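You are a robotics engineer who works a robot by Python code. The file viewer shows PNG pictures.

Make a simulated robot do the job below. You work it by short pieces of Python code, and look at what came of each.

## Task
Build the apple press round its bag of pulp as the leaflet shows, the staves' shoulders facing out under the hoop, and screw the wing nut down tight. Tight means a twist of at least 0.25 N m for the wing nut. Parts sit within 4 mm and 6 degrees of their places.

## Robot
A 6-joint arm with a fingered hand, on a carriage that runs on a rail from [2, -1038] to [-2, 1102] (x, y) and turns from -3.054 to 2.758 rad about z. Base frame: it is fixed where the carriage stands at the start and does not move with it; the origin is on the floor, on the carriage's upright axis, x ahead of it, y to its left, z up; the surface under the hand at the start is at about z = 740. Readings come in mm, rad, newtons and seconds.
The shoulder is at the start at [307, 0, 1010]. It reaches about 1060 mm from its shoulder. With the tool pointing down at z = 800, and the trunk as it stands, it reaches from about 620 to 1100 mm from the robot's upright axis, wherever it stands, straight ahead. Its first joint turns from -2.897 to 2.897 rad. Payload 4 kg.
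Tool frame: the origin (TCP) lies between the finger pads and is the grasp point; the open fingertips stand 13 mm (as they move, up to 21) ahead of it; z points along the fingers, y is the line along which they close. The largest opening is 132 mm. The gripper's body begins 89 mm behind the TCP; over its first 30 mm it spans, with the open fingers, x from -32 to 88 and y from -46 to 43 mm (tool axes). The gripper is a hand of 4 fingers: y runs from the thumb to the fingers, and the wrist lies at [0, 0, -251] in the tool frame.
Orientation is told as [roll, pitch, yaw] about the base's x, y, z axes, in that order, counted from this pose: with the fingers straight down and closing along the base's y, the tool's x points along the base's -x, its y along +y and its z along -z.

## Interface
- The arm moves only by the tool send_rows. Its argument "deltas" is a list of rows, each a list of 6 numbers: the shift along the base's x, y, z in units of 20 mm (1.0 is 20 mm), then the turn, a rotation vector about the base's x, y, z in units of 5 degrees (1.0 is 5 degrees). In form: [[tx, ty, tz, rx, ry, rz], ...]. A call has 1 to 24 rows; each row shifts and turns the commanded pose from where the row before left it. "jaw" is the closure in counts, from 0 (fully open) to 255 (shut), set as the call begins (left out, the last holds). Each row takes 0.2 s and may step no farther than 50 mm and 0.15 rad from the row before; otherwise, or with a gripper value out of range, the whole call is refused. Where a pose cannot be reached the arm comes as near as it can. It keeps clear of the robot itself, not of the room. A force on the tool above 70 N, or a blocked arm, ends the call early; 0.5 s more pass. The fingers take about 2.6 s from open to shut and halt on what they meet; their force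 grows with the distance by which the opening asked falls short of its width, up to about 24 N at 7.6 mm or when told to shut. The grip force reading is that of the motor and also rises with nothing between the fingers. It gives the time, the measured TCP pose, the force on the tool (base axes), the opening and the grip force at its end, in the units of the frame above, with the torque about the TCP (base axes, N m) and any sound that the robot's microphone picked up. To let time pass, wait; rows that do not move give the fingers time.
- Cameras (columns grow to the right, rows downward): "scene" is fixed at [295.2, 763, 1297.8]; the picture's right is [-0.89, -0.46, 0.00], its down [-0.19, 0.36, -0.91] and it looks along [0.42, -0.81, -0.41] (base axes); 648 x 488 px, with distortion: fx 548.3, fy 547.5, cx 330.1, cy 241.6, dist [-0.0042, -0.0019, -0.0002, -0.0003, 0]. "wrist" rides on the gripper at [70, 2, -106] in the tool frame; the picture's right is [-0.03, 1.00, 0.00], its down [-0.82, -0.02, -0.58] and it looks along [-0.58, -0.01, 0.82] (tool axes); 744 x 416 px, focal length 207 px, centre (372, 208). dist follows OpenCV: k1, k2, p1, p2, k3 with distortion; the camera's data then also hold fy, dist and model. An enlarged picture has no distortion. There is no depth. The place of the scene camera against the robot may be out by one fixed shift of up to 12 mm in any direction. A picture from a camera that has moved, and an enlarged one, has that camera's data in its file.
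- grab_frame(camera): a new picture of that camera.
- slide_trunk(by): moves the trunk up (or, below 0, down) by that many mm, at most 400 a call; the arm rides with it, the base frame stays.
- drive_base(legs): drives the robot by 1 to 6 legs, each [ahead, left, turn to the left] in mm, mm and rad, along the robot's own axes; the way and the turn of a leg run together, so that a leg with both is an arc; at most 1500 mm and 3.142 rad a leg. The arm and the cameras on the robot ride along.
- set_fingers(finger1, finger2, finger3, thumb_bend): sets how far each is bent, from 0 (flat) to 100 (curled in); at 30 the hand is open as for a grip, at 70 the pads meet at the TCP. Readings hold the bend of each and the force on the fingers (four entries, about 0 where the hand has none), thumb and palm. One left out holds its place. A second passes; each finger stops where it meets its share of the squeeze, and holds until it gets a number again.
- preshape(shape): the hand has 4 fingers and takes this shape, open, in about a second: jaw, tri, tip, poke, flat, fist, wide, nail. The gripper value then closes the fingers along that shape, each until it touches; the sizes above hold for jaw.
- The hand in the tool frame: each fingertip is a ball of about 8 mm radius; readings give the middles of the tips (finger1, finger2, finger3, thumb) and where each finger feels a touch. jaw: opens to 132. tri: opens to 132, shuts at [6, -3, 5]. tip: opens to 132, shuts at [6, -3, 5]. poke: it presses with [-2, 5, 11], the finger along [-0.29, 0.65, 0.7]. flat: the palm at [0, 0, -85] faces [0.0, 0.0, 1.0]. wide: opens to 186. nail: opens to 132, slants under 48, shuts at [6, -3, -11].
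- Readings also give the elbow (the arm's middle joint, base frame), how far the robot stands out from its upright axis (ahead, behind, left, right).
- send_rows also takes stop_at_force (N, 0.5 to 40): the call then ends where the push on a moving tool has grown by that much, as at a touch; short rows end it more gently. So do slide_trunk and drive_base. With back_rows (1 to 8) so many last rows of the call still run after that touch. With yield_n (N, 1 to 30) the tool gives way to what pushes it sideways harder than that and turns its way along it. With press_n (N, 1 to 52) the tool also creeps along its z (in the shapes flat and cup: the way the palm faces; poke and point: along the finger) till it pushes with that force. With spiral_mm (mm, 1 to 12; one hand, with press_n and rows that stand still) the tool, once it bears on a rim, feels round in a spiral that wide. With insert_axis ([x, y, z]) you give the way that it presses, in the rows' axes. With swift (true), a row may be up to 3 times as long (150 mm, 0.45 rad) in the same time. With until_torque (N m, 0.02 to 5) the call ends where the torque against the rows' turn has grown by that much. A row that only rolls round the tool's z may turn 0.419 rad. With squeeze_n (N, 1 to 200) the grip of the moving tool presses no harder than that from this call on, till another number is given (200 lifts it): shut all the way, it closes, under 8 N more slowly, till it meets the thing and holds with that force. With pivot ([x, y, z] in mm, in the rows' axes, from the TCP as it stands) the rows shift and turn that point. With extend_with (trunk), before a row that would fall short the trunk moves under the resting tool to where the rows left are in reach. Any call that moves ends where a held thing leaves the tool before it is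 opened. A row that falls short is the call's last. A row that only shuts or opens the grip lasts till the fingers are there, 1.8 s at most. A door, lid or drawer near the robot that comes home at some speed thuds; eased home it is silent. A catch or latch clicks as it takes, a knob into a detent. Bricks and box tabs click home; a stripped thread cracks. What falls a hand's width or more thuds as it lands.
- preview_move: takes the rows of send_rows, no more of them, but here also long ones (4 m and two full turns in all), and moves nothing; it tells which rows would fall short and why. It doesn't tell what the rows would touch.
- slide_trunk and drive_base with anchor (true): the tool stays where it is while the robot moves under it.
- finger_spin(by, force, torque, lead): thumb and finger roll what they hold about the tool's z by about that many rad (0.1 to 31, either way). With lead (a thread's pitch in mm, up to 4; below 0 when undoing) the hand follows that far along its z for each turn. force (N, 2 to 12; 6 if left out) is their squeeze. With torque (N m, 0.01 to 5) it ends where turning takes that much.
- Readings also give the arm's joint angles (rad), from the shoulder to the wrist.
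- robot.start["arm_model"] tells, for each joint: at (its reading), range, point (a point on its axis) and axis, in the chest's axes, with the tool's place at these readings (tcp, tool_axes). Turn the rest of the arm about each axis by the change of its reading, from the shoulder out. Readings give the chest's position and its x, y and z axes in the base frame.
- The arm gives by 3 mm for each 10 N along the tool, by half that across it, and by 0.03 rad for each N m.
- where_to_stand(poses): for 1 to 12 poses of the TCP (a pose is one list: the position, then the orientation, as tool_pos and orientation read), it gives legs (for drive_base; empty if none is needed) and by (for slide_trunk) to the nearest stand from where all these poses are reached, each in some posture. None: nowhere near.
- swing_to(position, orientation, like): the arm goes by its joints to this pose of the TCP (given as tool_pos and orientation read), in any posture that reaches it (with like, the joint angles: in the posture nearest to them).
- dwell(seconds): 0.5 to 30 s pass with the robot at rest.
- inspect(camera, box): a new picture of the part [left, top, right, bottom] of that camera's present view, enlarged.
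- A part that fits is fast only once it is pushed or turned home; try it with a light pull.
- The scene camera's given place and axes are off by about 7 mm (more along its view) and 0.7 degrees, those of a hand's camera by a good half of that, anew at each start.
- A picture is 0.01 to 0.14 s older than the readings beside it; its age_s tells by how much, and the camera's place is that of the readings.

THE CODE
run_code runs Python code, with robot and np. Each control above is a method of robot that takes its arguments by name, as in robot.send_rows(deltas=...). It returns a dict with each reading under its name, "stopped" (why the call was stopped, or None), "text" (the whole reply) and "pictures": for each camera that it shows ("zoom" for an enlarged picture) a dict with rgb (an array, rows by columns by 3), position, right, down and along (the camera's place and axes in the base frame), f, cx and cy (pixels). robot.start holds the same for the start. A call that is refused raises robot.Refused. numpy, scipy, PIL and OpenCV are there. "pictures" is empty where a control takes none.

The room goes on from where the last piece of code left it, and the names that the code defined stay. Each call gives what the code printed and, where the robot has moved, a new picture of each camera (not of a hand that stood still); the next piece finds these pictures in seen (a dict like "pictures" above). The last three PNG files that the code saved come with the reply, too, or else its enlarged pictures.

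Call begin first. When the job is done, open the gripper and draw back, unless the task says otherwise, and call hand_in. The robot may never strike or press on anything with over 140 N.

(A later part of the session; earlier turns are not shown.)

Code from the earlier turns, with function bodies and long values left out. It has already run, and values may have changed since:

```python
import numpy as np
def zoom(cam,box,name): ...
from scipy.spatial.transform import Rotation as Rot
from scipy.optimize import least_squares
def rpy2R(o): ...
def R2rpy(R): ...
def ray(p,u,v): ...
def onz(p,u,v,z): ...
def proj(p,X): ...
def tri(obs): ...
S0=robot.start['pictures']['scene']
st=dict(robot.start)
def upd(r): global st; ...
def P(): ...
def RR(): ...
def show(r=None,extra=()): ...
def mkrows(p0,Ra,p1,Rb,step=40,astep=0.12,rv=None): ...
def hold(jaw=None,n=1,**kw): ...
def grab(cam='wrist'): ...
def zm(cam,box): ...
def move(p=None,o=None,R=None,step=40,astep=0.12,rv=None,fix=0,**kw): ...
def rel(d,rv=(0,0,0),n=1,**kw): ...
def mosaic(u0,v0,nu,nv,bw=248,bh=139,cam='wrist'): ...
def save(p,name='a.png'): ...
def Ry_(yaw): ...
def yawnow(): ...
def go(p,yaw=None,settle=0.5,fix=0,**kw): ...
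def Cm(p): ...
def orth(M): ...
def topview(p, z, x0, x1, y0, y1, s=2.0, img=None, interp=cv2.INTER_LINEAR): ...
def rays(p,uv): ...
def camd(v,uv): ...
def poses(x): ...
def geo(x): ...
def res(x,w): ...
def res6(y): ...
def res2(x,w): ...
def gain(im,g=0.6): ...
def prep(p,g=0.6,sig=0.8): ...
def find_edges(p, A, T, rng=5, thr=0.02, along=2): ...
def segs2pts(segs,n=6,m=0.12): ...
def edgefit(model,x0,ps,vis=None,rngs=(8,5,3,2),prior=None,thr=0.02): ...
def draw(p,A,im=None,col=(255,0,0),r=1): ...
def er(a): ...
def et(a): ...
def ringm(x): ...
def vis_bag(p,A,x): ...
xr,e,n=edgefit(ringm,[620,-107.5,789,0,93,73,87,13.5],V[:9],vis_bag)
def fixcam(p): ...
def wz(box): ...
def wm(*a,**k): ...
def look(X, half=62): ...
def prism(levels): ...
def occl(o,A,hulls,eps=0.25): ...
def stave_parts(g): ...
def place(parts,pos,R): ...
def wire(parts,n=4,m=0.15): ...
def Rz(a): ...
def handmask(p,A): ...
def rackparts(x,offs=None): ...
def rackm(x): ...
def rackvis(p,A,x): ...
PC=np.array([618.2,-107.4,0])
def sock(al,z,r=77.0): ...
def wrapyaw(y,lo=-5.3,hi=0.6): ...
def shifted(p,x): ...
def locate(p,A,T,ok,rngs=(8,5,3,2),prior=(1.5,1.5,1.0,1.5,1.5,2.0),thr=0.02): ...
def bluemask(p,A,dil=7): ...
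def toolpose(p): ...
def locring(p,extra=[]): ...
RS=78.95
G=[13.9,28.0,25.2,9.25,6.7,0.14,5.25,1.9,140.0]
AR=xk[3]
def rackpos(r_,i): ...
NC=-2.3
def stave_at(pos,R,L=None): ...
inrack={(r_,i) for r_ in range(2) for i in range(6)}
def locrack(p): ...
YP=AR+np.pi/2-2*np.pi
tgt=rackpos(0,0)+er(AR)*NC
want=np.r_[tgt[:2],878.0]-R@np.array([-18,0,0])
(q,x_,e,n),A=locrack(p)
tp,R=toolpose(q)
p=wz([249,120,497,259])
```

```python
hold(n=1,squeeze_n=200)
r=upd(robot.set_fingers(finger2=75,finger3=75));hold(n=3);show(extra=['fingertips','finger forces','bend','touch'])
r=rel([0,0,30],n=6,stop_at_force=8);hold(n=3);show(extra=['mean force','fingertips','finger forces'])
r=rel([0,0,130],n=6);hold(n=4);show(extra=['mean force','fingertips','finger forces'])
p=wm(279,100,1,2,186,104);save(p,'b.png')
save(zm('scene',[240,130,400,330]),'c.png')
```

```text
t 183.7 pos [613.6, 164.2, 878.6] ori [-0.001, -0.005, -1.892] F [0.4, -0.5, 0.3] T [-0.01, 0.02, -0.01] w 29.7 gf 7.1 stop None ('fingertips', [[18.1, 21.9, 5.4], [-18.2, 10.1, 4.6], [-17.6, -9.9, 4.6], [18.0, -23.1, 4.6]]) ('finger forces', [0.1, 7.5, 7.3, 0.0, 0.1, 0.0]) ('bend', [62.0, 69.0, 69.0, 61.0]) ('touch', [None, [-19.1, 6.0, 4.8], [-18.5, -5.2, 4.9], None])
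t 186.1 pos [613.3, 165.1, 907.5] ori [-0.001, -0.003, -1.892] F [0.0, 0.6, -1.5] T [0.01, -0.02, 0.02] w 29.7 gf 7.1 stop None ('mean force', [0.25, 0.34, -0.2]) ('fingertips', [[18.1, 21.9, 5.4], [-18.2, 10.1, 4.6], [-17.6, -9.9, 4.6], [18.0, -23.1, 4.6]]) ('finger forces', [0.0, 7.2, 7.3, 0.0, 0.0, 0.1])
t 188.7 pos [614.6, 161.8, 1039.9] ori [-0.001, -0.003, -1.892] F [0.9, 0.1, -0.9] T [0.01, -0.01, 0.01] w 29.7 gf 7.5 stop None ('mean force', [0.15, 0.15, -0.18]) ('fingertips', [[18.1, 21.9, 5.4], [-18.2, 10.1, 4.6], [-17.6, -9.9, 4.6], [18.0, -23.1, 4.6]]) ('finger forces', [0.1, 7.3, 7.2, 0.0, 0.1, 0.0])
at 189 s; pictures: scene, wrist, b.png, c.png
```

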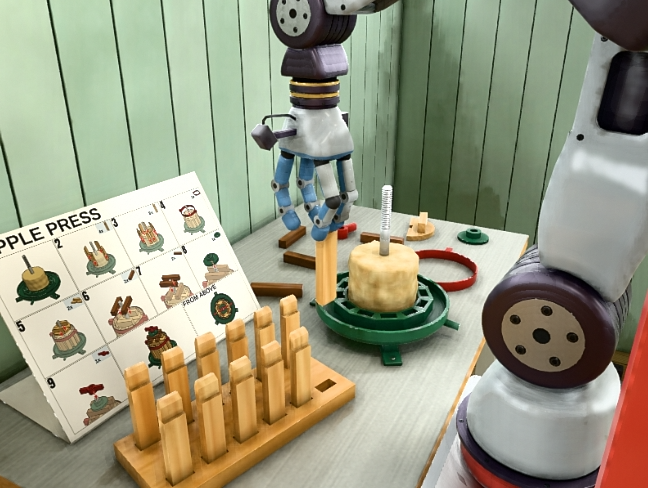

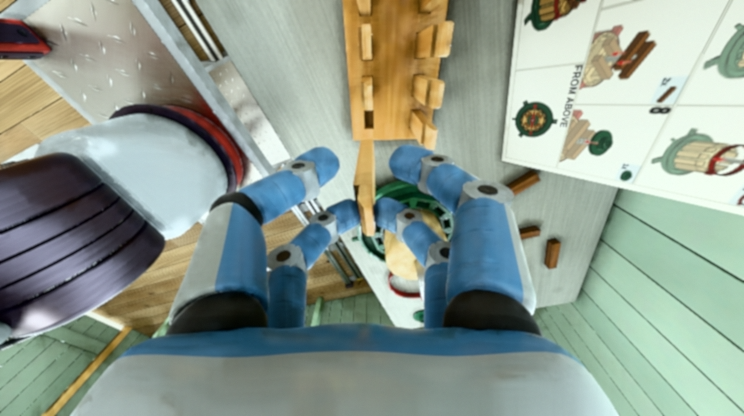

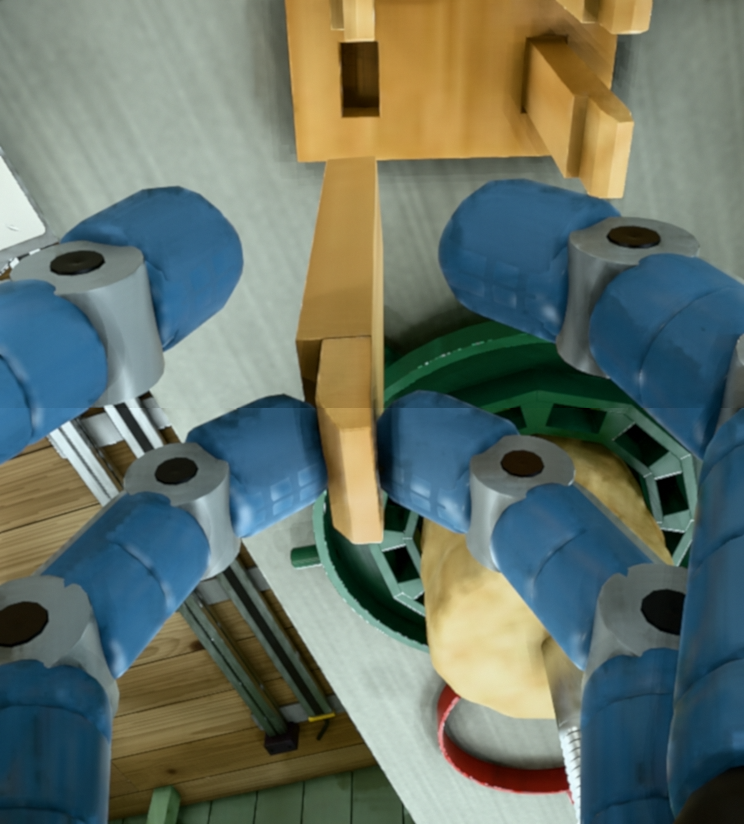

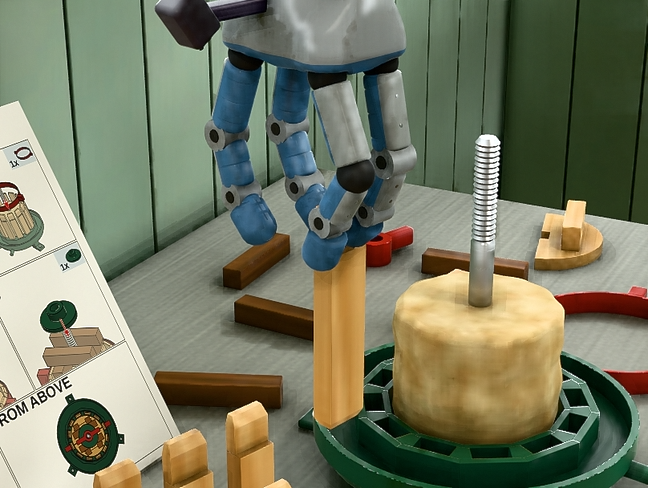

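```python
z=zm('scene',[305,280,350,314]);save(z,'c.png')
def inhand(p,x0=None,Lfix=None,rngs=(14,10,6,4,3,2),others=[]):
    tp,R=toolpose(p)
    # stave frame in tool frame for yaw option B: n=-y, z=-z
    Rs0=np.array([[0,-1,0],[-1,0,0],[0,0,-1]],float).T
    def pose(x):
        Rs=Rot.from_rotvec(np.radians(x[3:6])).as_matrix()@Rs0
        top=np.array(x[:3])+Rs@np.array([-NC,0,13.0])
        return top,Rs
    def parts(x):
        top,Rs=pose(x);return stave_at(tp+R@top,R@Rs,Lfix or x[6])
    mod=lambda x:wire(parts(x),7,0.08)
    vis=lambda p,A,x:~occl(p['position'],A,[v for v,e in parts(x)]+others,eps=0.15)&bluemask(p,A,3)
    x,e,n=edgefit(mod,x0 if x0 is not None else [-18,0,5,0,0,0,G[8]],[p],vis,rngs=rngs,prior=[3,2,3,3,3,5,5],thr=0.012)
    A=wire(parts(x),14,0.02)[0]
    return x,e,n,pose(x),A[vis(p,A,x)]
xi,e,n,(top,Rs),A=inhand(p,[-18,0,5,0,0,-4,135]);print(xi,e,n,top,Rs)
save(draw(p,A,r=0.8)[100:600,200:500].repeat(2,0).repeat(2,1),'a.png')
```

```text
[-17.43   0.1    5.44  -0.61   0.13  -2.97 129.22] 0.2465939729487013 117 [-17.58  -2.33  -7.53] [[-0.05 -1.   -0.  ]
 [-1.    0.05 -0.01]
 [ 0.01  0.   -1.  ]]
at 189 s; pictures: c.png, a.png
```

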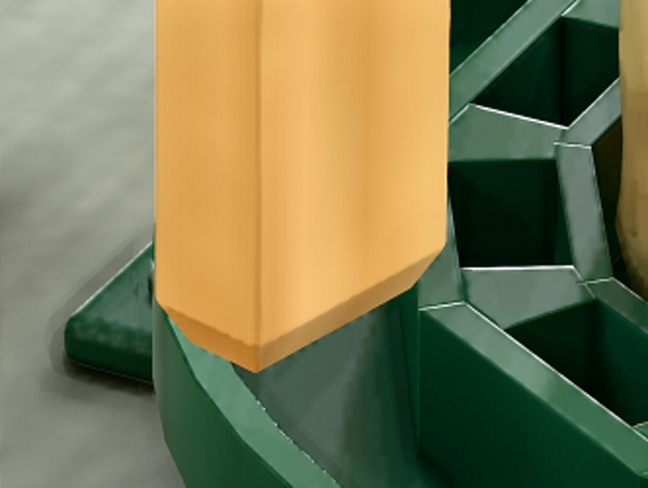

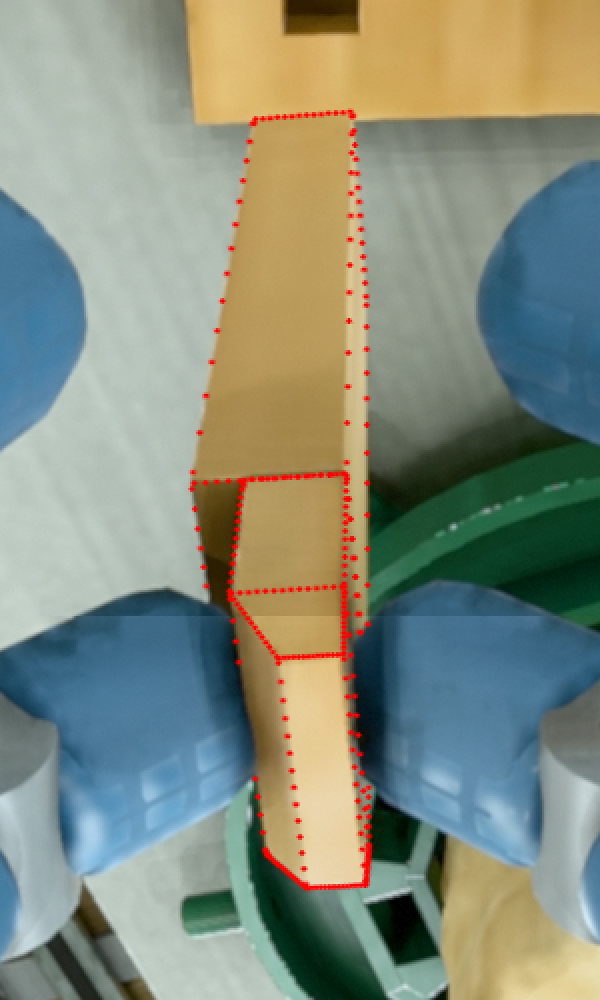

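```python
inrack.discard((0,0))
sA=zm('scene',[310,180,470,370]);sB=zm('scene',[110,290,360,488])
print({k:v for k,v in sA.items() if k!='rgb'})
def rackA(p):
    parts=[]
    for k in inrack: parts+=stave_at(rackpos(*k),Rz(AR),118)
    A,T=wire(parts,5);ok=~occl(p['position'],A,[v for v,e in parts]);return A[ok],T[ok]
def bag_hull(r=69,z0=790,z1=872): 
    a=np.linspace(0,2*np.pi,24,endpoint=False);return np.array([[PC[0]+r*np.cos(t),PC[1]+r*np.sin(t),z] for t in a for z in(z0,z1)])
def ringA(p):
    A,T=ringm(xr);ok=~occl(p['position'],A,[bag_hull()]);return A[ok],T[ok]
save(draw(sA,np.r_[ringA(sA)[0],[[618.2,-107.4,1011]]]),'a.png');save(draw(sB,rackA(sB)[0]),'b.png')
print(proj(sA,[618.2,-107.4,1011]),proj(sB,[rackpos(0,5),rackpos(1,0),rackpos(1,5),rackpos(0,1)]))
```

```text
{'position': array([ 295.2,  763. , 1297.8]), 'right': array([-0.89, -0.46,  0.  ]), 'down': array([-0.19,  0.36, -0.91]), 'along': array([ 0.42, -0.81, -0.41]), 'f': 1404.1, 'cx': 170.3, 'cy': 157.9, 'age_s': 0.101}
[335.94  -8.12] [[193.01 230.61]
 [478.52  -5.99]
 [111.65 158.52]
 [505.28  72.51]]
at 189 s; pictures: a.png, b.png
```

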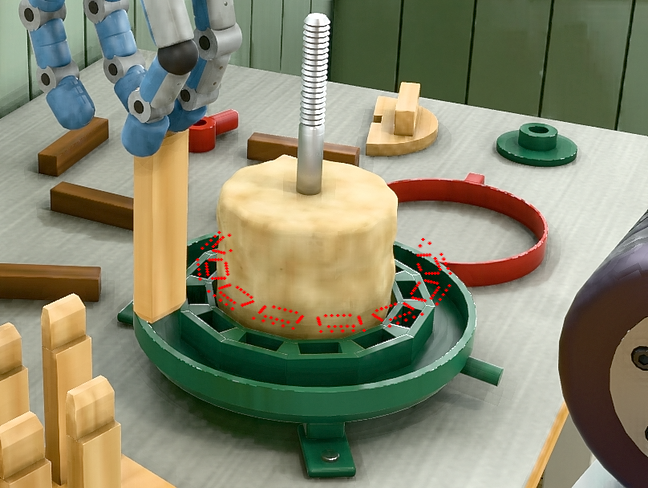

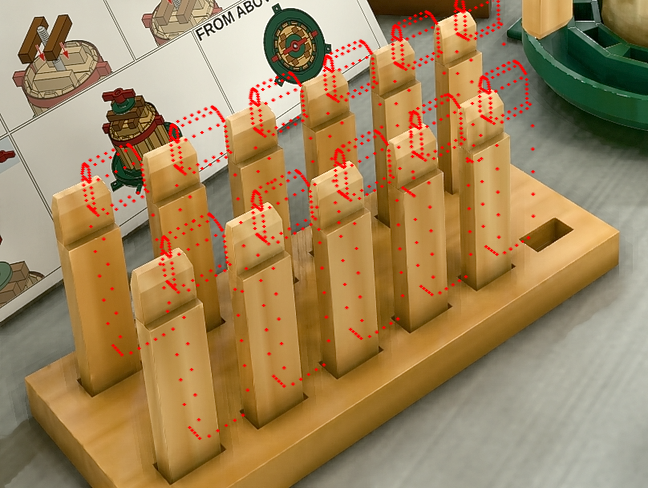

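```python
def topc(k): return rackpos(*k)+er(AR)*(-4.3)
man=[(sA,[618.2,-107.4,1011],(317,16)),(sA,[618.2,-107.4+79,xr[2]],(261,344)),(sA,sock(np.radians(120),xr[2],79),(321,347)),
 (sB,topc((0,5)),(157,258)),(sB,topc((1,0)),(455,18)),(sB,topc((1,5)),(78,186)),(sB,topc((0,1)),(480,96))]
f=lambda x:np.r_[np.concatenate([proj(shifted(p_,x),X)-np.array(uv) for p_,X,uv in man]),x/np.array([12,12,12,12,12,12])*2]
s=least_squares(f,np.zeros(6));xs=s.x;print(xs,s.fun)
for rng in (6,4,3,2):
    obs=[]
    for p_,fn in((sA,ringA),(sB,rackA)):
        q=shifted(p_,xs);A,T=fn(q);e,n,k=find_edges(q,A,T,rng);obs.append((p_,A[k],e[k],n[k]))
    f=lambda x:np.r_[np.concatenate([((proj(shifted(p_,x),A)-e)*n).sum(1) for p_,A,e,n in obs]),(proj(shifted(sA,x),man[0][1])-man[0][2]),x/12]
    s=least_squares(f,xs,loss='cauchy',f_scale=0.7);xs=s.x
print(xs,np.median(np.abs(s.fun)))
XS=xs
def sz(box): return shifted(zm('scene',box),XS)
def slook(X,half=54):
    u,v=proj(shifted(S0,XS),X);hh=half*488/648
    u=np.clip(u,half,648-half);v=np.clip(v,hh,488-hh)
    return sz([u-half,v-hh,u+half,v+hh])
q=shifted(sA,XS);save(draw(q,np.r_[ringA(q)[0],[[618.2,-107.4,1011]]]),'a.png')
tp,R=toolpose(p)
sc=slook(tp+R@np.array([-18,0,70]),70)
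A=wire(stave_at(tp+R@top,R@Rs,xi[6]),14,0.02)[0];save(draw(sc,A,r=0.8),'b.png')
```

```text
[ -1.63  -9.3   -2.61 -17.19  -5.29  -7.07] [ 0.55  0.79  1.09 -2.69  0.13  0.78  1.3   0.59 -1.51 -0.13 -0.35 -0.83 -1.18  1.23 -0.27 -1.55 -0.43 -2.87 -0.88 -1.18]
[ -0.73 -10.44   2.05 -12.94  -2.    -8.18] 0.34154756952320214
at 189 s; pictures: a.png, b.png
```

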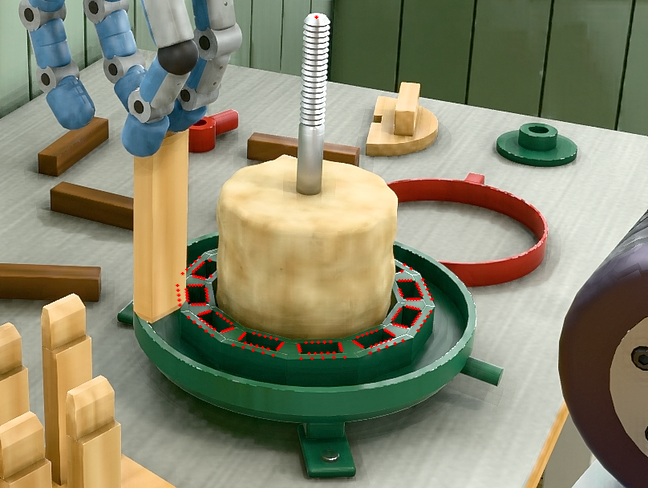

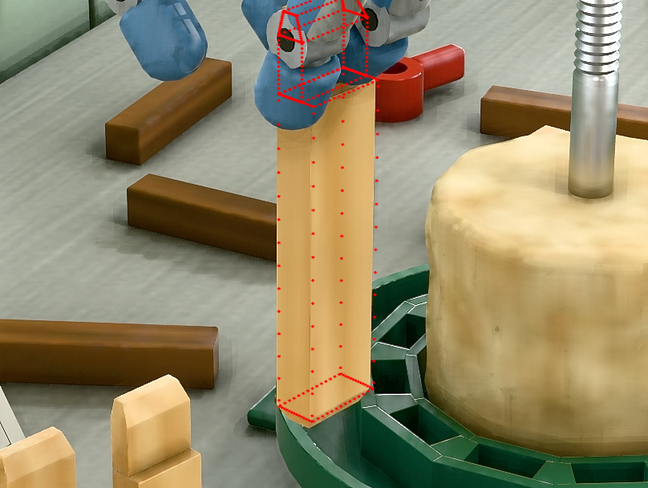

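```python
LB=129.3;LT=134.3;ZR=xr[2]
placed={}
def placed_hulls():
    out=[]
    for ad in placed:
        al=np.radians(ad);out+=[v for v,e in stave_at(sock(al,placed[ad],RS),Rz(al),LT)]
    return out
def desired(ad,zfoot,top,Rs,dr=0):
    al=np.radians(ad);R=Rz(al)@Rs.T
    return sock(al,zfoot+LT,RS+dr)-R@top,R
def yaw_for(R): return wrapyaw(R2rpy(R)[2])
def survey(xi,name=None,rngs=(6,4,3,2)):
    p=wm(279,50,1,2,186,104)
    ph=placed_hulls()
    xi,e,n,(top,Rs),A=inhand(p,xi,LB,rngs,others=ph)
    tp,R=toolpose(p)
    hs=[v for v,e_ in stave_at(tp+R@top,R@Rs,LT)]
    A2,T2=ringm(xr);ok=vis_bag(p,A2,xr)&bluemask(p,A2)&~occl(p['position'],A2,hs+ph,eps=-1.5)
    q,x_,e2,n2=locate(p,A2,T2,ok,rngs=(10,6,4,2))
    tq,Rq=toolpose(q)
    if name: save(draw(q,A2[ok],draw(p,A,r=0.8),col=(255,255,0)),name)
    return dict(xi=xi,top=top,Rs=Rs,tp=tq,R=Rq,fit=(round(e,2),n,round(e2,2),n2),dx=x_)
def stave_err(s,ad):
    al=np.radians(ad);Rw=s['R']@s['Rs'];topw=s['tp']+s['R']@s['top'];foot=topw+Rw@[0,0,-LT]
    ef=Rz(al).T@(foot-sock(al,ZR,RS));ea=np.degrees(Rot.from_matrix(Rz(al).T@Rw).as_rotvec())
    return ef,ea
def correct(s,ad,zfoot,rot=True,dr=0):
    if rot:
        pd,Rd=desired(ad,zfoot,s['top'],s['Rs'],dr);rv=Rot.from_matrix(Rd@s['R'].T).as_rotvec()
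    else:
        ef,ea=stave_err(s,ad);pd=s['tp']+Rz(np.radians(ad))@(np.array([dr,0,zfoot-ZR])-ef);rv=np.zeros(3)
    d=pd-s['tp'];n=max(1,int(np.ceil(np.linalg.norm(d)/6)),int(np.ceil(np.linalg.norm(rv)/0.03)))
    rel(d,rv,n);upd(robot.dwell(seconds=0.5))
def carry(ad,top,Rs):
    pd,Rd=desired(ad,ZR+14,top,Rs,2.0);yw=yaw_for(Rd)
    go(np.r_[P()[:2],1160],settle=0)
    go(np.r_[pd[:2],1160],yw,settle=0,step=30,astep=0.12)
    go(np.r_[pd[:2],1075],yw,settle=0.5)
    tp,R=toolpose(fixcam(grab()));tp=(2*tp+P())/3
    rel(np.r_[pd[:2]-tp[:2],0],Rot.from_matrix(Rd@R.T).as_rotvec(),n=2)
    r=rel([0,0,pd[2]-tp[2]],n=10,stop_at_force=4)
    if r['stopped']: print('STOP on the way down',r['stopped'],P())
    upd(robot.dwell(seconds=0.5))
    return not r['stopped']
carry(90,top,Rs);show()
s=survey(xi,'a.png');print(s['xi'],s['fit'],s['dx'],stave_err(s,90))
save(slook(sock(np.radians(90),820,RS)),'b.png')
```

```text
t 201.2 pos [633.5, -29.9, 940.9] ori [-0.013, -0.001, 3.087] F [0.6, -0.8, -0.3] T [0.02, -0.03, -0.05] w 29.7 gf 7.6 stop None
[-17.99   0.08   6.61  -0.54   0.26  -2.72 129.22] (0.37, 106, 0.13, 53) [-0.16  1.23 -0.57  0.12  0.08 -0.55] (array([ 2.2 ,  2.79, 13.7 ]), array([-0.37, -0.17, -0.46]))
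at 201 s; pictures: scene, wrist, a.png, b.png
```

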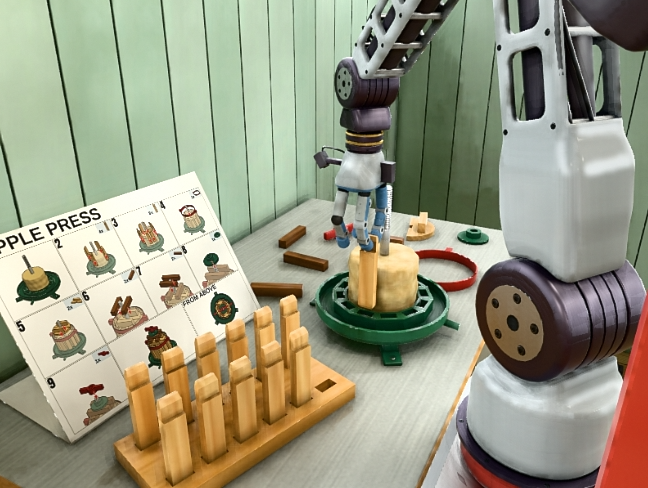

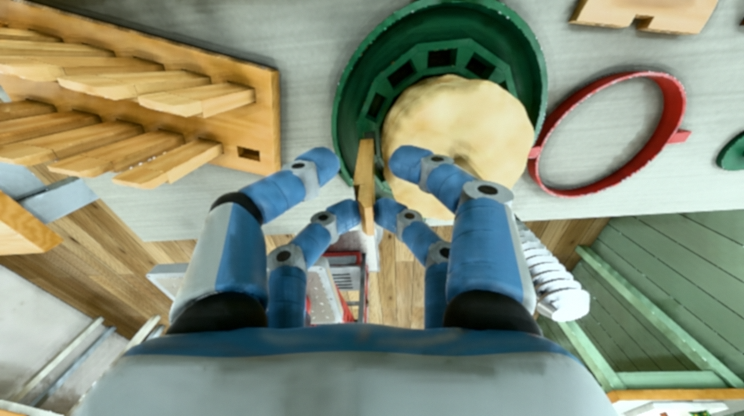

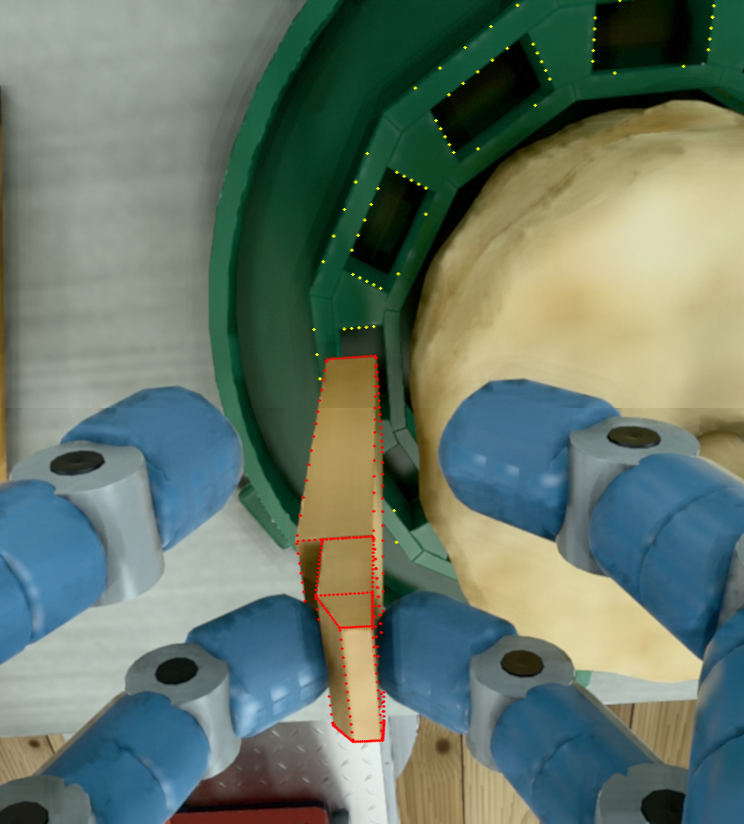

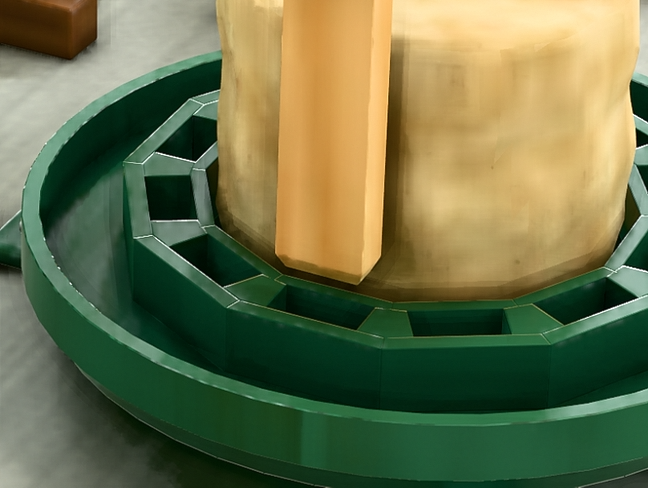

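```python
def align(ad,s,tol=0.9,name='a.png'):
    for it in range(4):
        ef,ea=stave_err(s,ad)
        if it>0 and np.hypot(*ef[:2])<tol and np.abs(ea).max()<1.0: break
        correct(s,ad,ZR+5,rot=np.abs(ea).max()>0.6)
        s=survey(s['xi'],name);print('  ',s['xi'],s['fit'],stave_err(s,ad))
    return s
s=align(90,s)
save(slook(sock(np.radians(90),820,RS)),'b.png')
ef,ea=stave_err(s,90);z0=P()[2]
r=rel([0,0,-30],n=15,stop_at_force=3.5);show();hold(n=3);show(extra=['mean force']);print('sunk',z0-P()[2]-ef[2])
s=survey(s['xi'],'a.png');print('  ',s['xi'],s['fit'],stave_err(s,90))
save(slook(sock(np.radians(90),820,RS)),'c.png')
```

```text
[-18.06   0.09   6.72  -0.53   0.3   -2.48 129.22] (0.39, 94, 0.16, 44) (array([ 0.52, -0.89,  5.36]), array([-0.35, -0.24, -0.73]))
   [-18.13   0.07   6.79  -0.47   0.36  -2.57 129.22] (0.19, 97, 0.13, 51) (array([0.01, 0.16, 4.56]), array([-0.08, -0.07, -0.14]))
t 207.1 pos [636.7, -32.7, 903.4] ori [-0.008, -0.007, 3.092] F [-0.1, -0.6, 1.4] T [0.02, 0.02, 0.02] w 29.7 gf 8.5 stop stopped in row 15: the force on the tool changed by as much as was asked; the commanded pose now lies on the row's line, as far along as the tool got
t 207.7 pos [636.7, -32.7, 903.5] ori [-0.008, -0.007, 3.092] F [-0.1, 0.1, 1.1] T [0.01, 0.03, 0.0] w 29.7 gf 9.0 stop None ('mean force', [0.06, -0.22, 1.0])
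sunk 22.93647141099416
   [-18.35   0.03   6.83  -0.36   0.51  -2.12 129.22] (0.43, 105, 0.13, 45) (array([  0.14,   0.38, -23.12]), array([-0.15, -0.12, -0.51]))
at 208 s; pictures: scene, wrist, b.png, a.png, c.png
```

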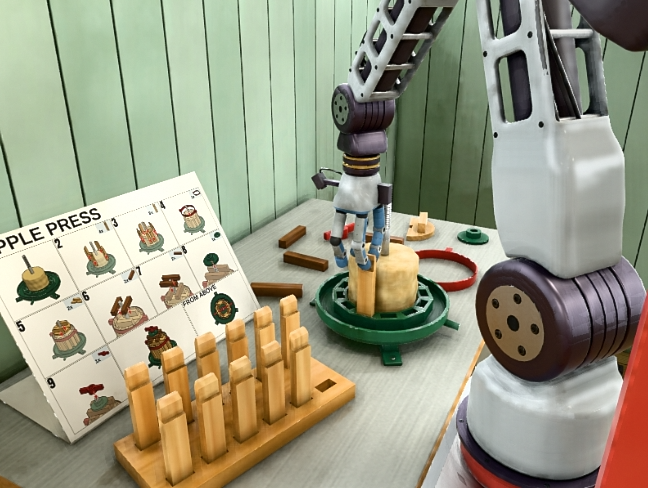

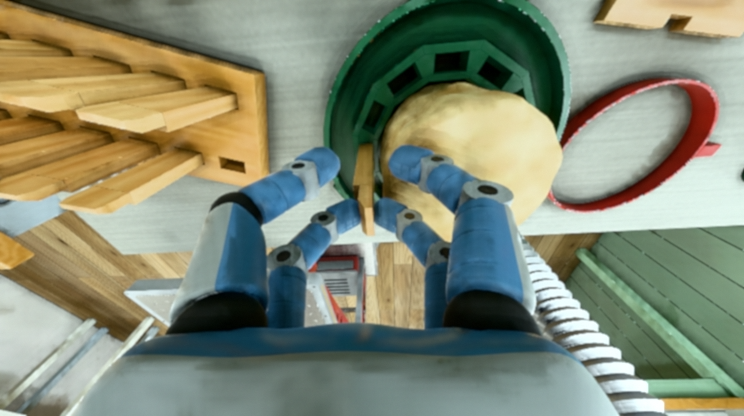

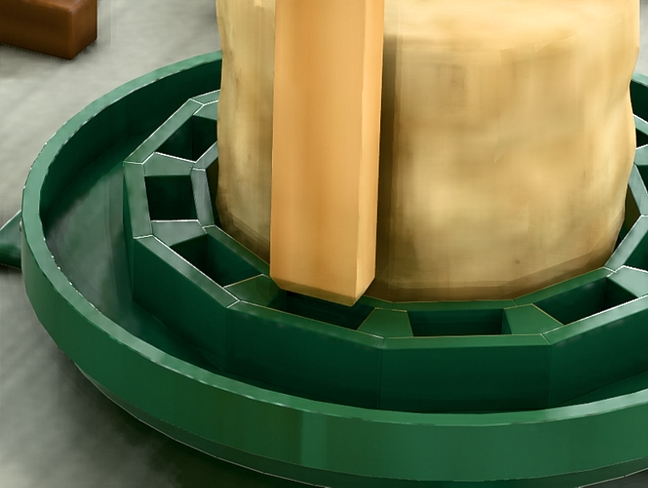

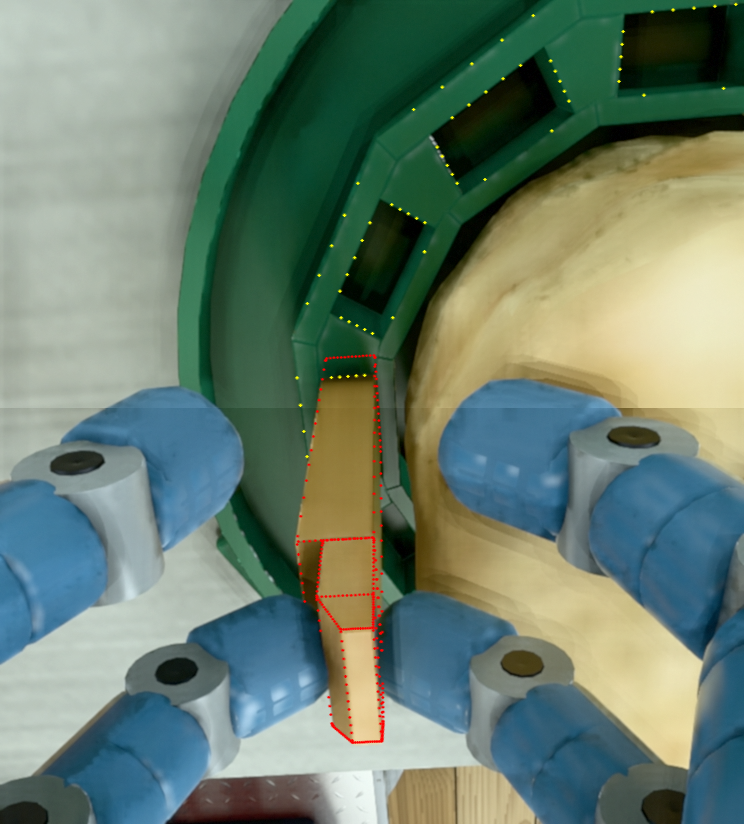

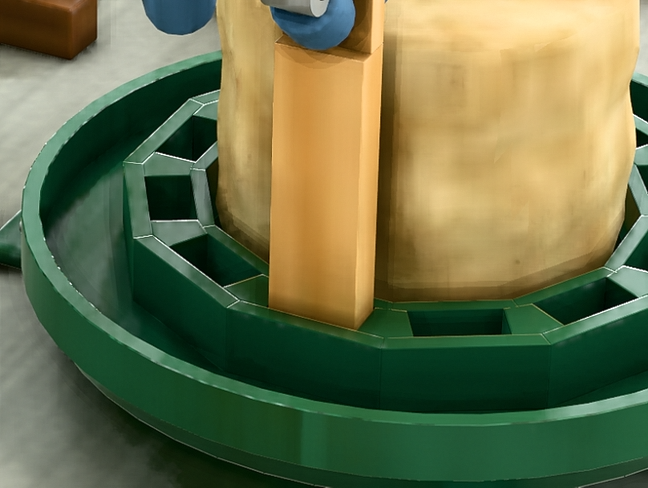

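```python
z0=P()[2];r=rel([0,0,-5],n=5,stop_at_force=5);show();print('more',z0-P()[2])
def release():
    upd(robot.set_fingers(finger2=64,finger3=64));show(extra=['fingertips','finger forces'])
    r=rel([0,0,35],n=4,stop_at_force=4)
    if r['stopped']: print('STOP rising',r['stopped'])
release()
upd(robot.dwell(seconds=0.5))
def fitplaced(ad,name=None):
    al=np.radians(ad);p=wm(279,50,1,2,186,104)
    ph=placed_hulls();me=[v for v,e in stave_at(sock(al,910.5,RS),Rz(al),LT)]
    A2,T2=ringm(xr);ok=vis_bag(p,A2,xr)&bluemask(p,A2)&~occl(p['position'],A2,me+ph,eps=-2)
    q,x_,e2,n2=locate(p,A2,T2,ok,rngs=(10,6,4,2))
    def parts(x):
        Rs=Rz(al)@Rot.from_rotvec(np.radians(x[1:4])).as_matrix()
        foot=sock(al,ZR-10,RS);return stave_at(foot+Rs@[0,0,x[0]-ZR+10],Rs,108)
    oth=[] if not ph else ph
    vis=lambda p,A,x:~occl(p['position'],A,[v for v,e in parts(x)]+oth,eps=0.15)&bluemask(p,A,3)&(A[:,2]>805)
    x,e,n=edgefit(lambda x:wire(parts(x),7,0.08),[910.5,0,0,0],[q],vis,rngs=(14,10,6,4,2),prior=[4,2,2,2],thr=0.012)
    A=wire(parts(x),14,0.02)[0]
    if name: save(draw(q,A[vis(q,A,x)],r=0.8),name)
    return x,e,n
print(fitplaced(90,'a.png'))
placed[90]=910.5
```

```text
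t 209.2 pos [635.4, -31.5, 903.1] ori [-0.008, -0.007, 3.092] F [0.0, -0.3, -0.2] T [-0.01, -0.01, 0.01] w 29.7 gf 7.4 stop stopped in row 5: the force on the tool changed by as much as was asked; the commanded pose now lies on the row's line, as far along as the tool got
more 0.39999999999997726
t 210.3 pos [637.7, -32.9, 902.6] ori [-0.008, -0.007, 3.092] F [0.4, -0.3, 0.5] T [0.0, 0.01, 0.04] w 29.8 gf 0.0 stop None ('fingertips', [[18.1, 21.9, 5.4], [-18.5, 17.8, 4.4], [-17.9, -17.8, 4.8], [18.0, -23.1, 4.6]]) ('finger forces', [0.0, 0.0, 0.1, 0.1, 0.0, 0.1])
(array([908.88,  -0.81,   0.18,  -0.82]), 0.44342198781267694, 83)
at 213 s; pictures: scene, wrist, a.png
```

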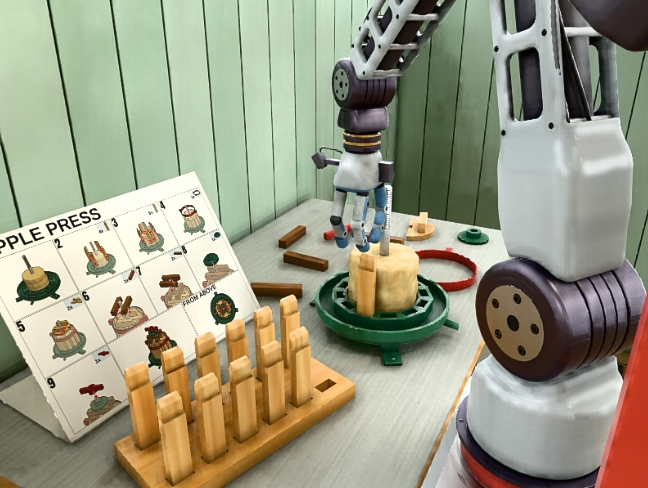

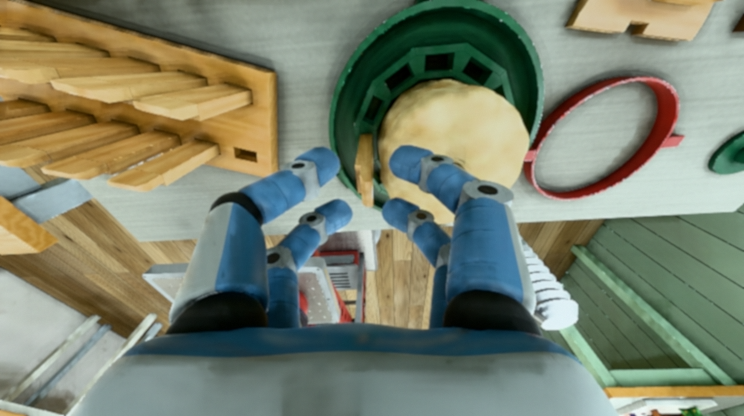

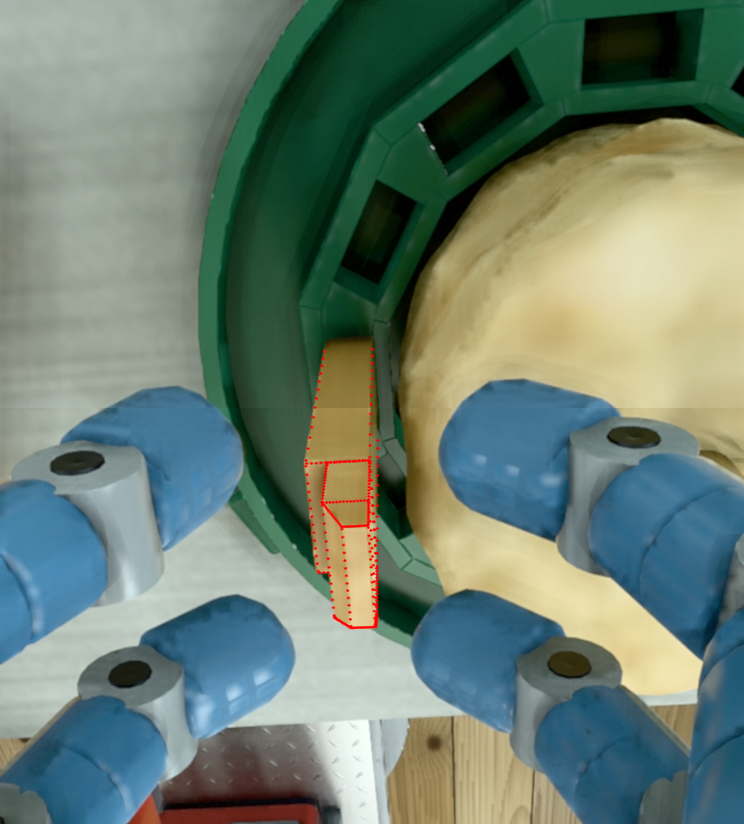

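```python
placed[90]=909.5
def pick(k):
    tgt=rackpos(*k)+er(AR)*NC;Rp=Ry_(YP)
    want=np.r_[tgt[:2],877.5]-Rp@np.array([-18,0,0])
    if P()[2]<1035: go(np.r_[P()[:2],1045],settle=0)
    upd(robot.set_fingers(finger1=54,thumb_bend=61,finger2=62,finger3=62))
    go(np.r_[want[:2],1045],YP,settle=0)
    go(np.r_[want[:2],912],YP)
    p=wm(249,20,1,2);(q,x_,e,n),A=locrack(p);tp,R=toolpose(q)
    if np.linalg.norm(x_[:3])>4 or n<25: print('rack fit odd',x_,e,n);tp,R=toolpose(p)
    r=rel(want-tp,Rot.from_matrix(Rp@toolpose(p)[1].T).as_rotvec(),n=4,stop_at_force=4);upd(robot.dwell(seconds=0.5))
    if r['stopped']: print('STOP at pick',r['stopped']);return None
    for it in range(3):
        p=wz([249,100,497,239]);(q,x_,e,n),A=locrack(p);tp,R=toolpose(q)
        err=want-tp;print(' pick err',R.T@err,round(e,2),n)
        if abs((R.T@err)[1])<0.9 and abs((R.T@err)[0])<1.6 and abs(err[2])<1.3: break
        if it==2: break
        rel(err);upd(robot.dwell(seconds=0.5))
    upd(robot.set_fingers(finger2=75,finger3=75));ff=st['finger forces'];print(' grip',ff,st['fingertips'][1:3])
    if min(ff[1],ff[2])<4:
        upd(robot.set_fingers(finger2=75,finger3=75));ff=st['finger forces'];print(' grip again',ff)
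        if min(ff[1],ff[2])<4: return None
    r=rel([0,0,30],n=6,stop_at_force=8)
    if r['stopped']: print('STOP lifting',r['stopped']);return None
    rel([0,0,140],n=6);upd(robot.dwell(seconds=0.5));inrack.discard(k)
    p=wm(279,100,1,2,186,104)
    xi,e,n,(top,Rs),A=inhand(p,[-18,0,5.5,0,0,0,LB],LB);print(' in hand',xi,round(e,2),n)
    save(draw(p,A,r=0.8),'a.png')
    return xi,top,Rs
def insert(ad,h,name='b.png'):
    xi,top,Rs=h
    if not carry(ad,top,Rs): return False
    s=survey(xi,name);print('  ',s['xi'],s['fit'],s['dx'],stave_err(s,ad))
    ef,ea=stave_err(s,ad)
    if np.hypot(*ef[:2])>8 or np.abs(ea).max()>4 or s['fit'][3]<15: print('odd');return False
    s=align(ad,s,name=name)
    ef,ea=stave_err(s,ad)
    if np.hypot(*ef[:2])>1.6: print('not aligned');return False
    z0=toolpose(fixcam(grab()))[0][2]
    r=rel([0,0,-32],n=16,stop_at_force=4);hold(n=3);show(extra=['mean force'])
    sunk=z0-toolpose(fixcam(grab()))[0][2]-ef[2];print(' sunk',round(sunk,1))
    if sunk<20.5: return False
    release();upd(robot.dwell(seconds=0.5))
    x,e,n=fitplaced(ad,'c.png');print(' placed',x,round(e,2),n);placed[ad]=909.5
    return True
h=pick((0,1))
if h: print(insert(180,h))
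```

```text
pick err [ 0.54 -2.13  0.83] 0.55 174
 pick err [-1.57  0.03  0.08] 0.47 197
 grip [0.0, 6.3, 6.4, 0.0, 0.0, 0.0] [[-18.1, 10.2, 3.4], [-18.0, -9.9, 2.7]]
 in hand [-19.3    0.27   3.5    0.     0.55   0.36 129.3 ] 0.28 118
   [-18.86   0.33   2.97  -0.18   0.74   0.83 129.3 ] (0.34, 112, 0.15, 48) [ 0.4   1.48  0.21  0.25 -0.15 -0.37] (array([-1.68, -1.61, 14.59]), array([-0.05,  0.07, -0.32]))
   [-18.55   0.34   2.71  -0.16   0.59   0.79 129.3 ] (0.28, 91, 0.17, 49) (array([ 0.69, -0.52,  6.11]), array([ 0.14,  0.02, -0.35]))
t 244.8 pos [540.5, -89.5, 900.7] ori [-0.003, -0.012, -1.562] F [-0.2, -0.3, -0.8] T [-0.02, -0.01, 0.0] w 42.0 gf 5.7 stop None ('mean force', [0.12, -0.14, -0.74])
 sunk 22.1
t 246.0 pos [540.5, -89.4, 900.8] ori [-0.003, -0.012, -1.562] F [-0.4, -0.1, 0.3] T [-0.04, 0.0, -0.03] w 42.0 gf 0.1 stop None ('fingertips', [[17.8, 34.1, 4.9], [-18.3, 17.8, 5.1], [-17.3, -18.2, 4.9], [18.0, -23.1, 4.6]]) ('finger forces', [0.1, 0.0, 0.1, 0.0, 0.0, 0.1])
 placed [910.57   0.04  -0.29   0.36] 0.35 111
True
at 248 s; pictures: scene, wrist, a.png, b.png, c.png
```

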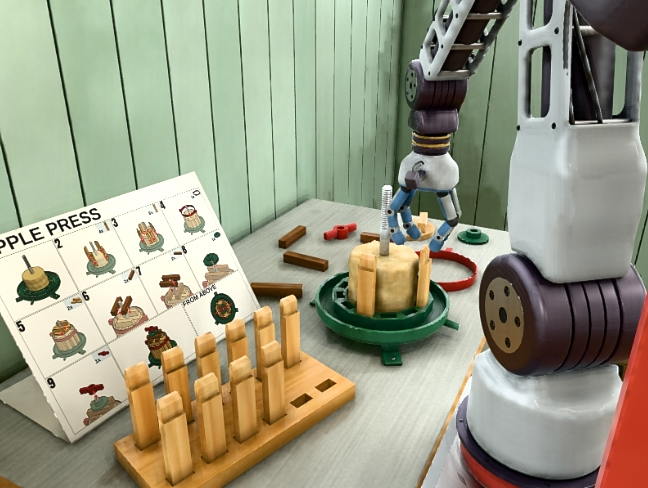

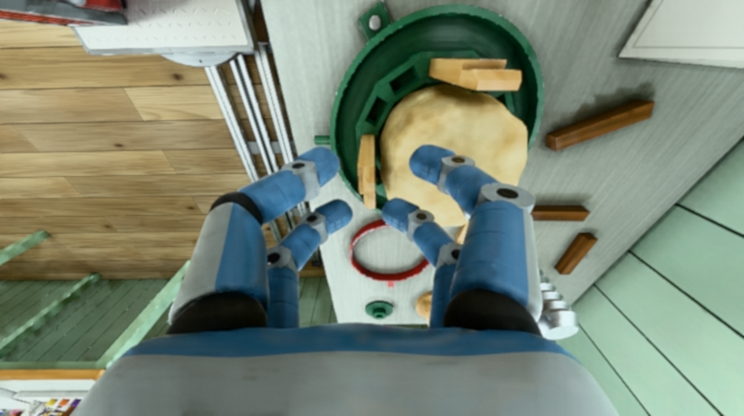

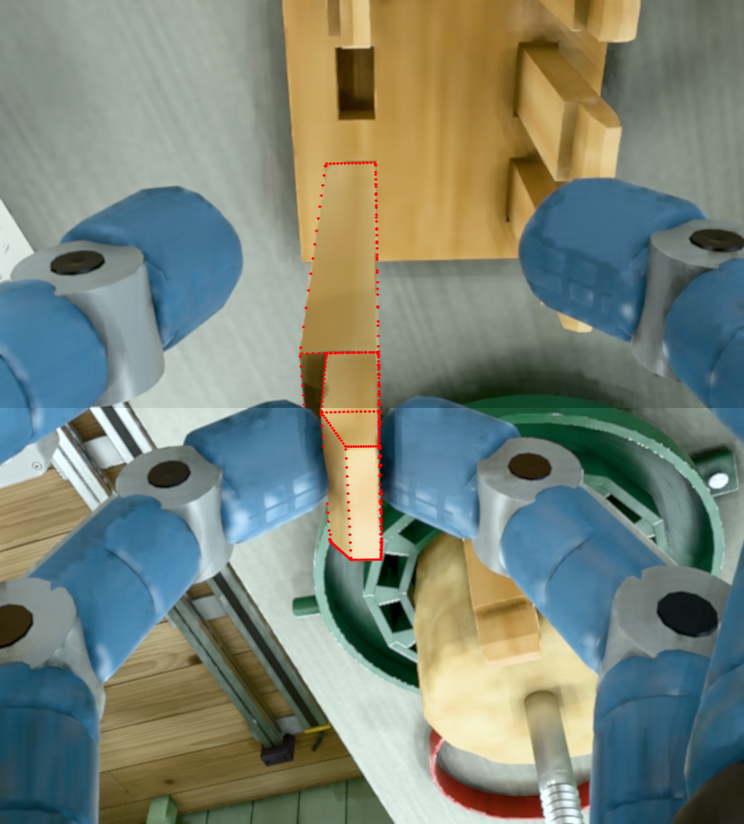

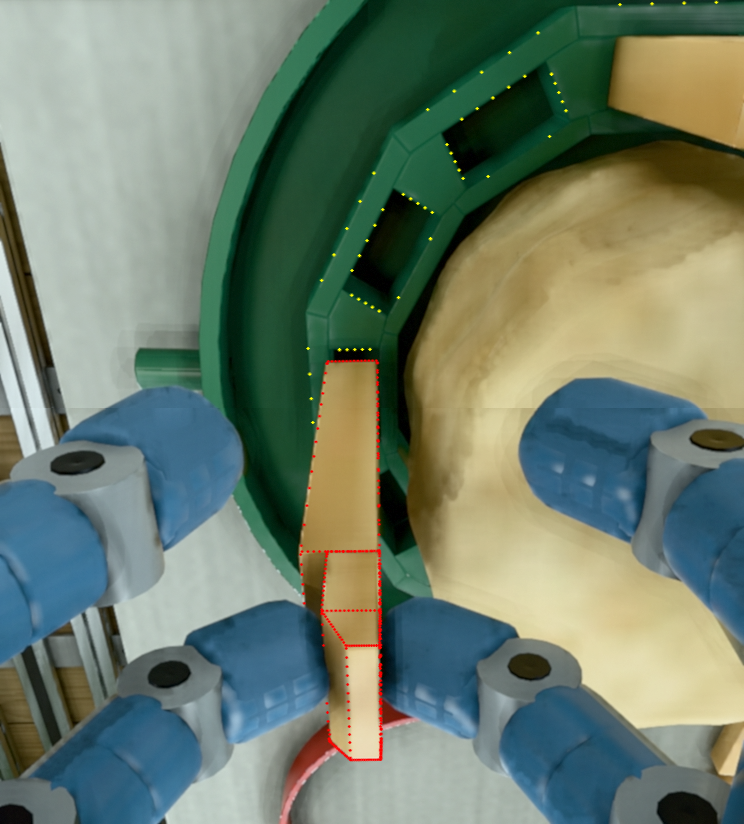

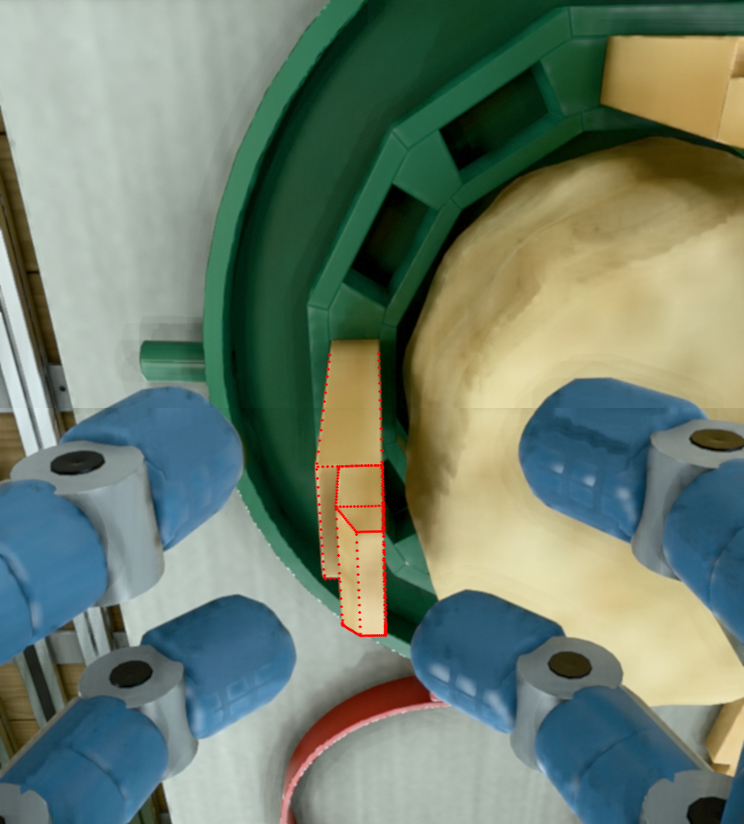

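```python
for k,ad in (((0,2),270),((0,3),0)):
    h=pick(k)
    if not h: break
    ok=insert(ad,h);print(ad,ok)
    if not ok: break
```

```text
pick err [ 1.32 -1.39 -1.01] 0.52 173
 pick err [-1.03 -0.67  0.58] 0.65 194
 grip [0.0, 6.2, 6.2, 0.0, 0.0, 0.1] [[-17.4, 10.1, 3.2], [-18.2, -10.6, 2.9]]
 in hand [-19.2    0.29   4.49   0.68   0.48  -0.14 129.3 ] 0.37 117
   [-18.89   0.3    4.11   0.38   0.44   0.23 129.3 ] (0.24, 123, 0.17, 44) [ 0.32  1.33  0.09  0.13 -0.22  1.19] (array([ 1.95, -0.08, 14.61]), array([ 0.06,  0.33, -0.45]))
   [-18.87   0.28   4.08   0.37   0.42   0.24 129.3 ] (0.22, 122, 0.18, 38) (array([-0.27,  0.03,  3.78]), array([ 0.12,  0.35, -0.53]))
t 282.1 pos [599.5, -183.6, 900.9] ori [0.013, -0.009, -0.003] F [-0.4, -0.3, -0.2] T [-0.01, 0.0, 0.04] w 42.0 gf 6.0 stop None ('mean force', [0.04, 0.1, -0.24])
 sunk 24.2
t 283.3 pos [599.5, -183.6, 901.0] ori [0.013, -0.009, -0.003] F [0.3, -0.1, -0.4] T [0.0, 0.01, 0.0] w 42.0 gf 0.1 stop None ('fingertips', [[17.8, 34.1, 4.9], [-17.4, 17.5, 5.5], [-18.3, -17.4, 5.6], [18.0, -23.1, 4.6]]) ('finger forces', [0.0, 0.0, 0.0, 0.0, 0.1, 0.0])
 placed [910.64  -0.13  -0.26   0.03] 0.19 103
270 True
 pick err [-1.97 -2.12 -0.4 ] 0.55 177
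 pick err [ 0.26 -1.43 -0.4 ] 0.57 185
 pick err [ 0.22  0.53 -0.34] 0.46 202
 grip [0.1, 6.1, 6.1, 0.0, 0.0, 0.0] [[-18.3, 10.0, 2.6], [-18.1, -9.1, 3.6]]
 in hand [-17.38   0.28   2.92   0.1   -0.23   0.14 129.3 ] 0.42 122
   [-17.51   0.2    3.4    0.35  -0.26   0.19 129.3 ] (0.23, 116, 0.24, 48) [-0.05 -0.14 -0.52  0.02 -0.01  2.42] (array([ 1.66, -2.4 , 13.73]), array([ 0.24, -0.2 , -0.12]))
   [-17.49   0.19   3.36   0.37  -0.28   0.17 129.3 ] (0.27, 119, 0.22, 44) (array([1.06, 1.09, 5.03]), array([ 0.28, -0.18, -0.17]))
   [-17.46   0.19   3.32   0.39  -0.27   0.19 129.3 ] (0.25, 125, 0.15, 42) (array([-0.03,  0.39,  4.88]), array([ 0.26, -0.29, -0.24]))
t 323.4 pos [694.1, -124.3, 900.5] ori [0.004, -0.001, 1.571] F [0.1, 1.1, 0.1] T [-0.01, 0.02, -0.01] w 42.0 gf 3.9 stop None ('mean force', [-0.15, 0.11, -0.52])
 sunk 24.2
t 324.6 pos [694.1, -124.3, 900.6] ori [0.004, -0.001, 1.571] F [0.9, -0.3, 0.0] T [0.01, 0.01, 0.0] w 42.0 gf 0.1 stop None ('fingertips', [[17.8, 34.1, 4.9], [-17.8, 18.1, 4.9], [-18.3, -18.1, 4.9], [18.0, -23.1, 4.6]]) ('finger forces', [0.1, 0.1, 0.0, 0.0, 0.0, 0.1])
 placed [910.76  -0.37  -0.38   0.33] 0.39 99
0 True
at 327 s; pictures: scene, wrist, a.png, b.png, c.png
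```

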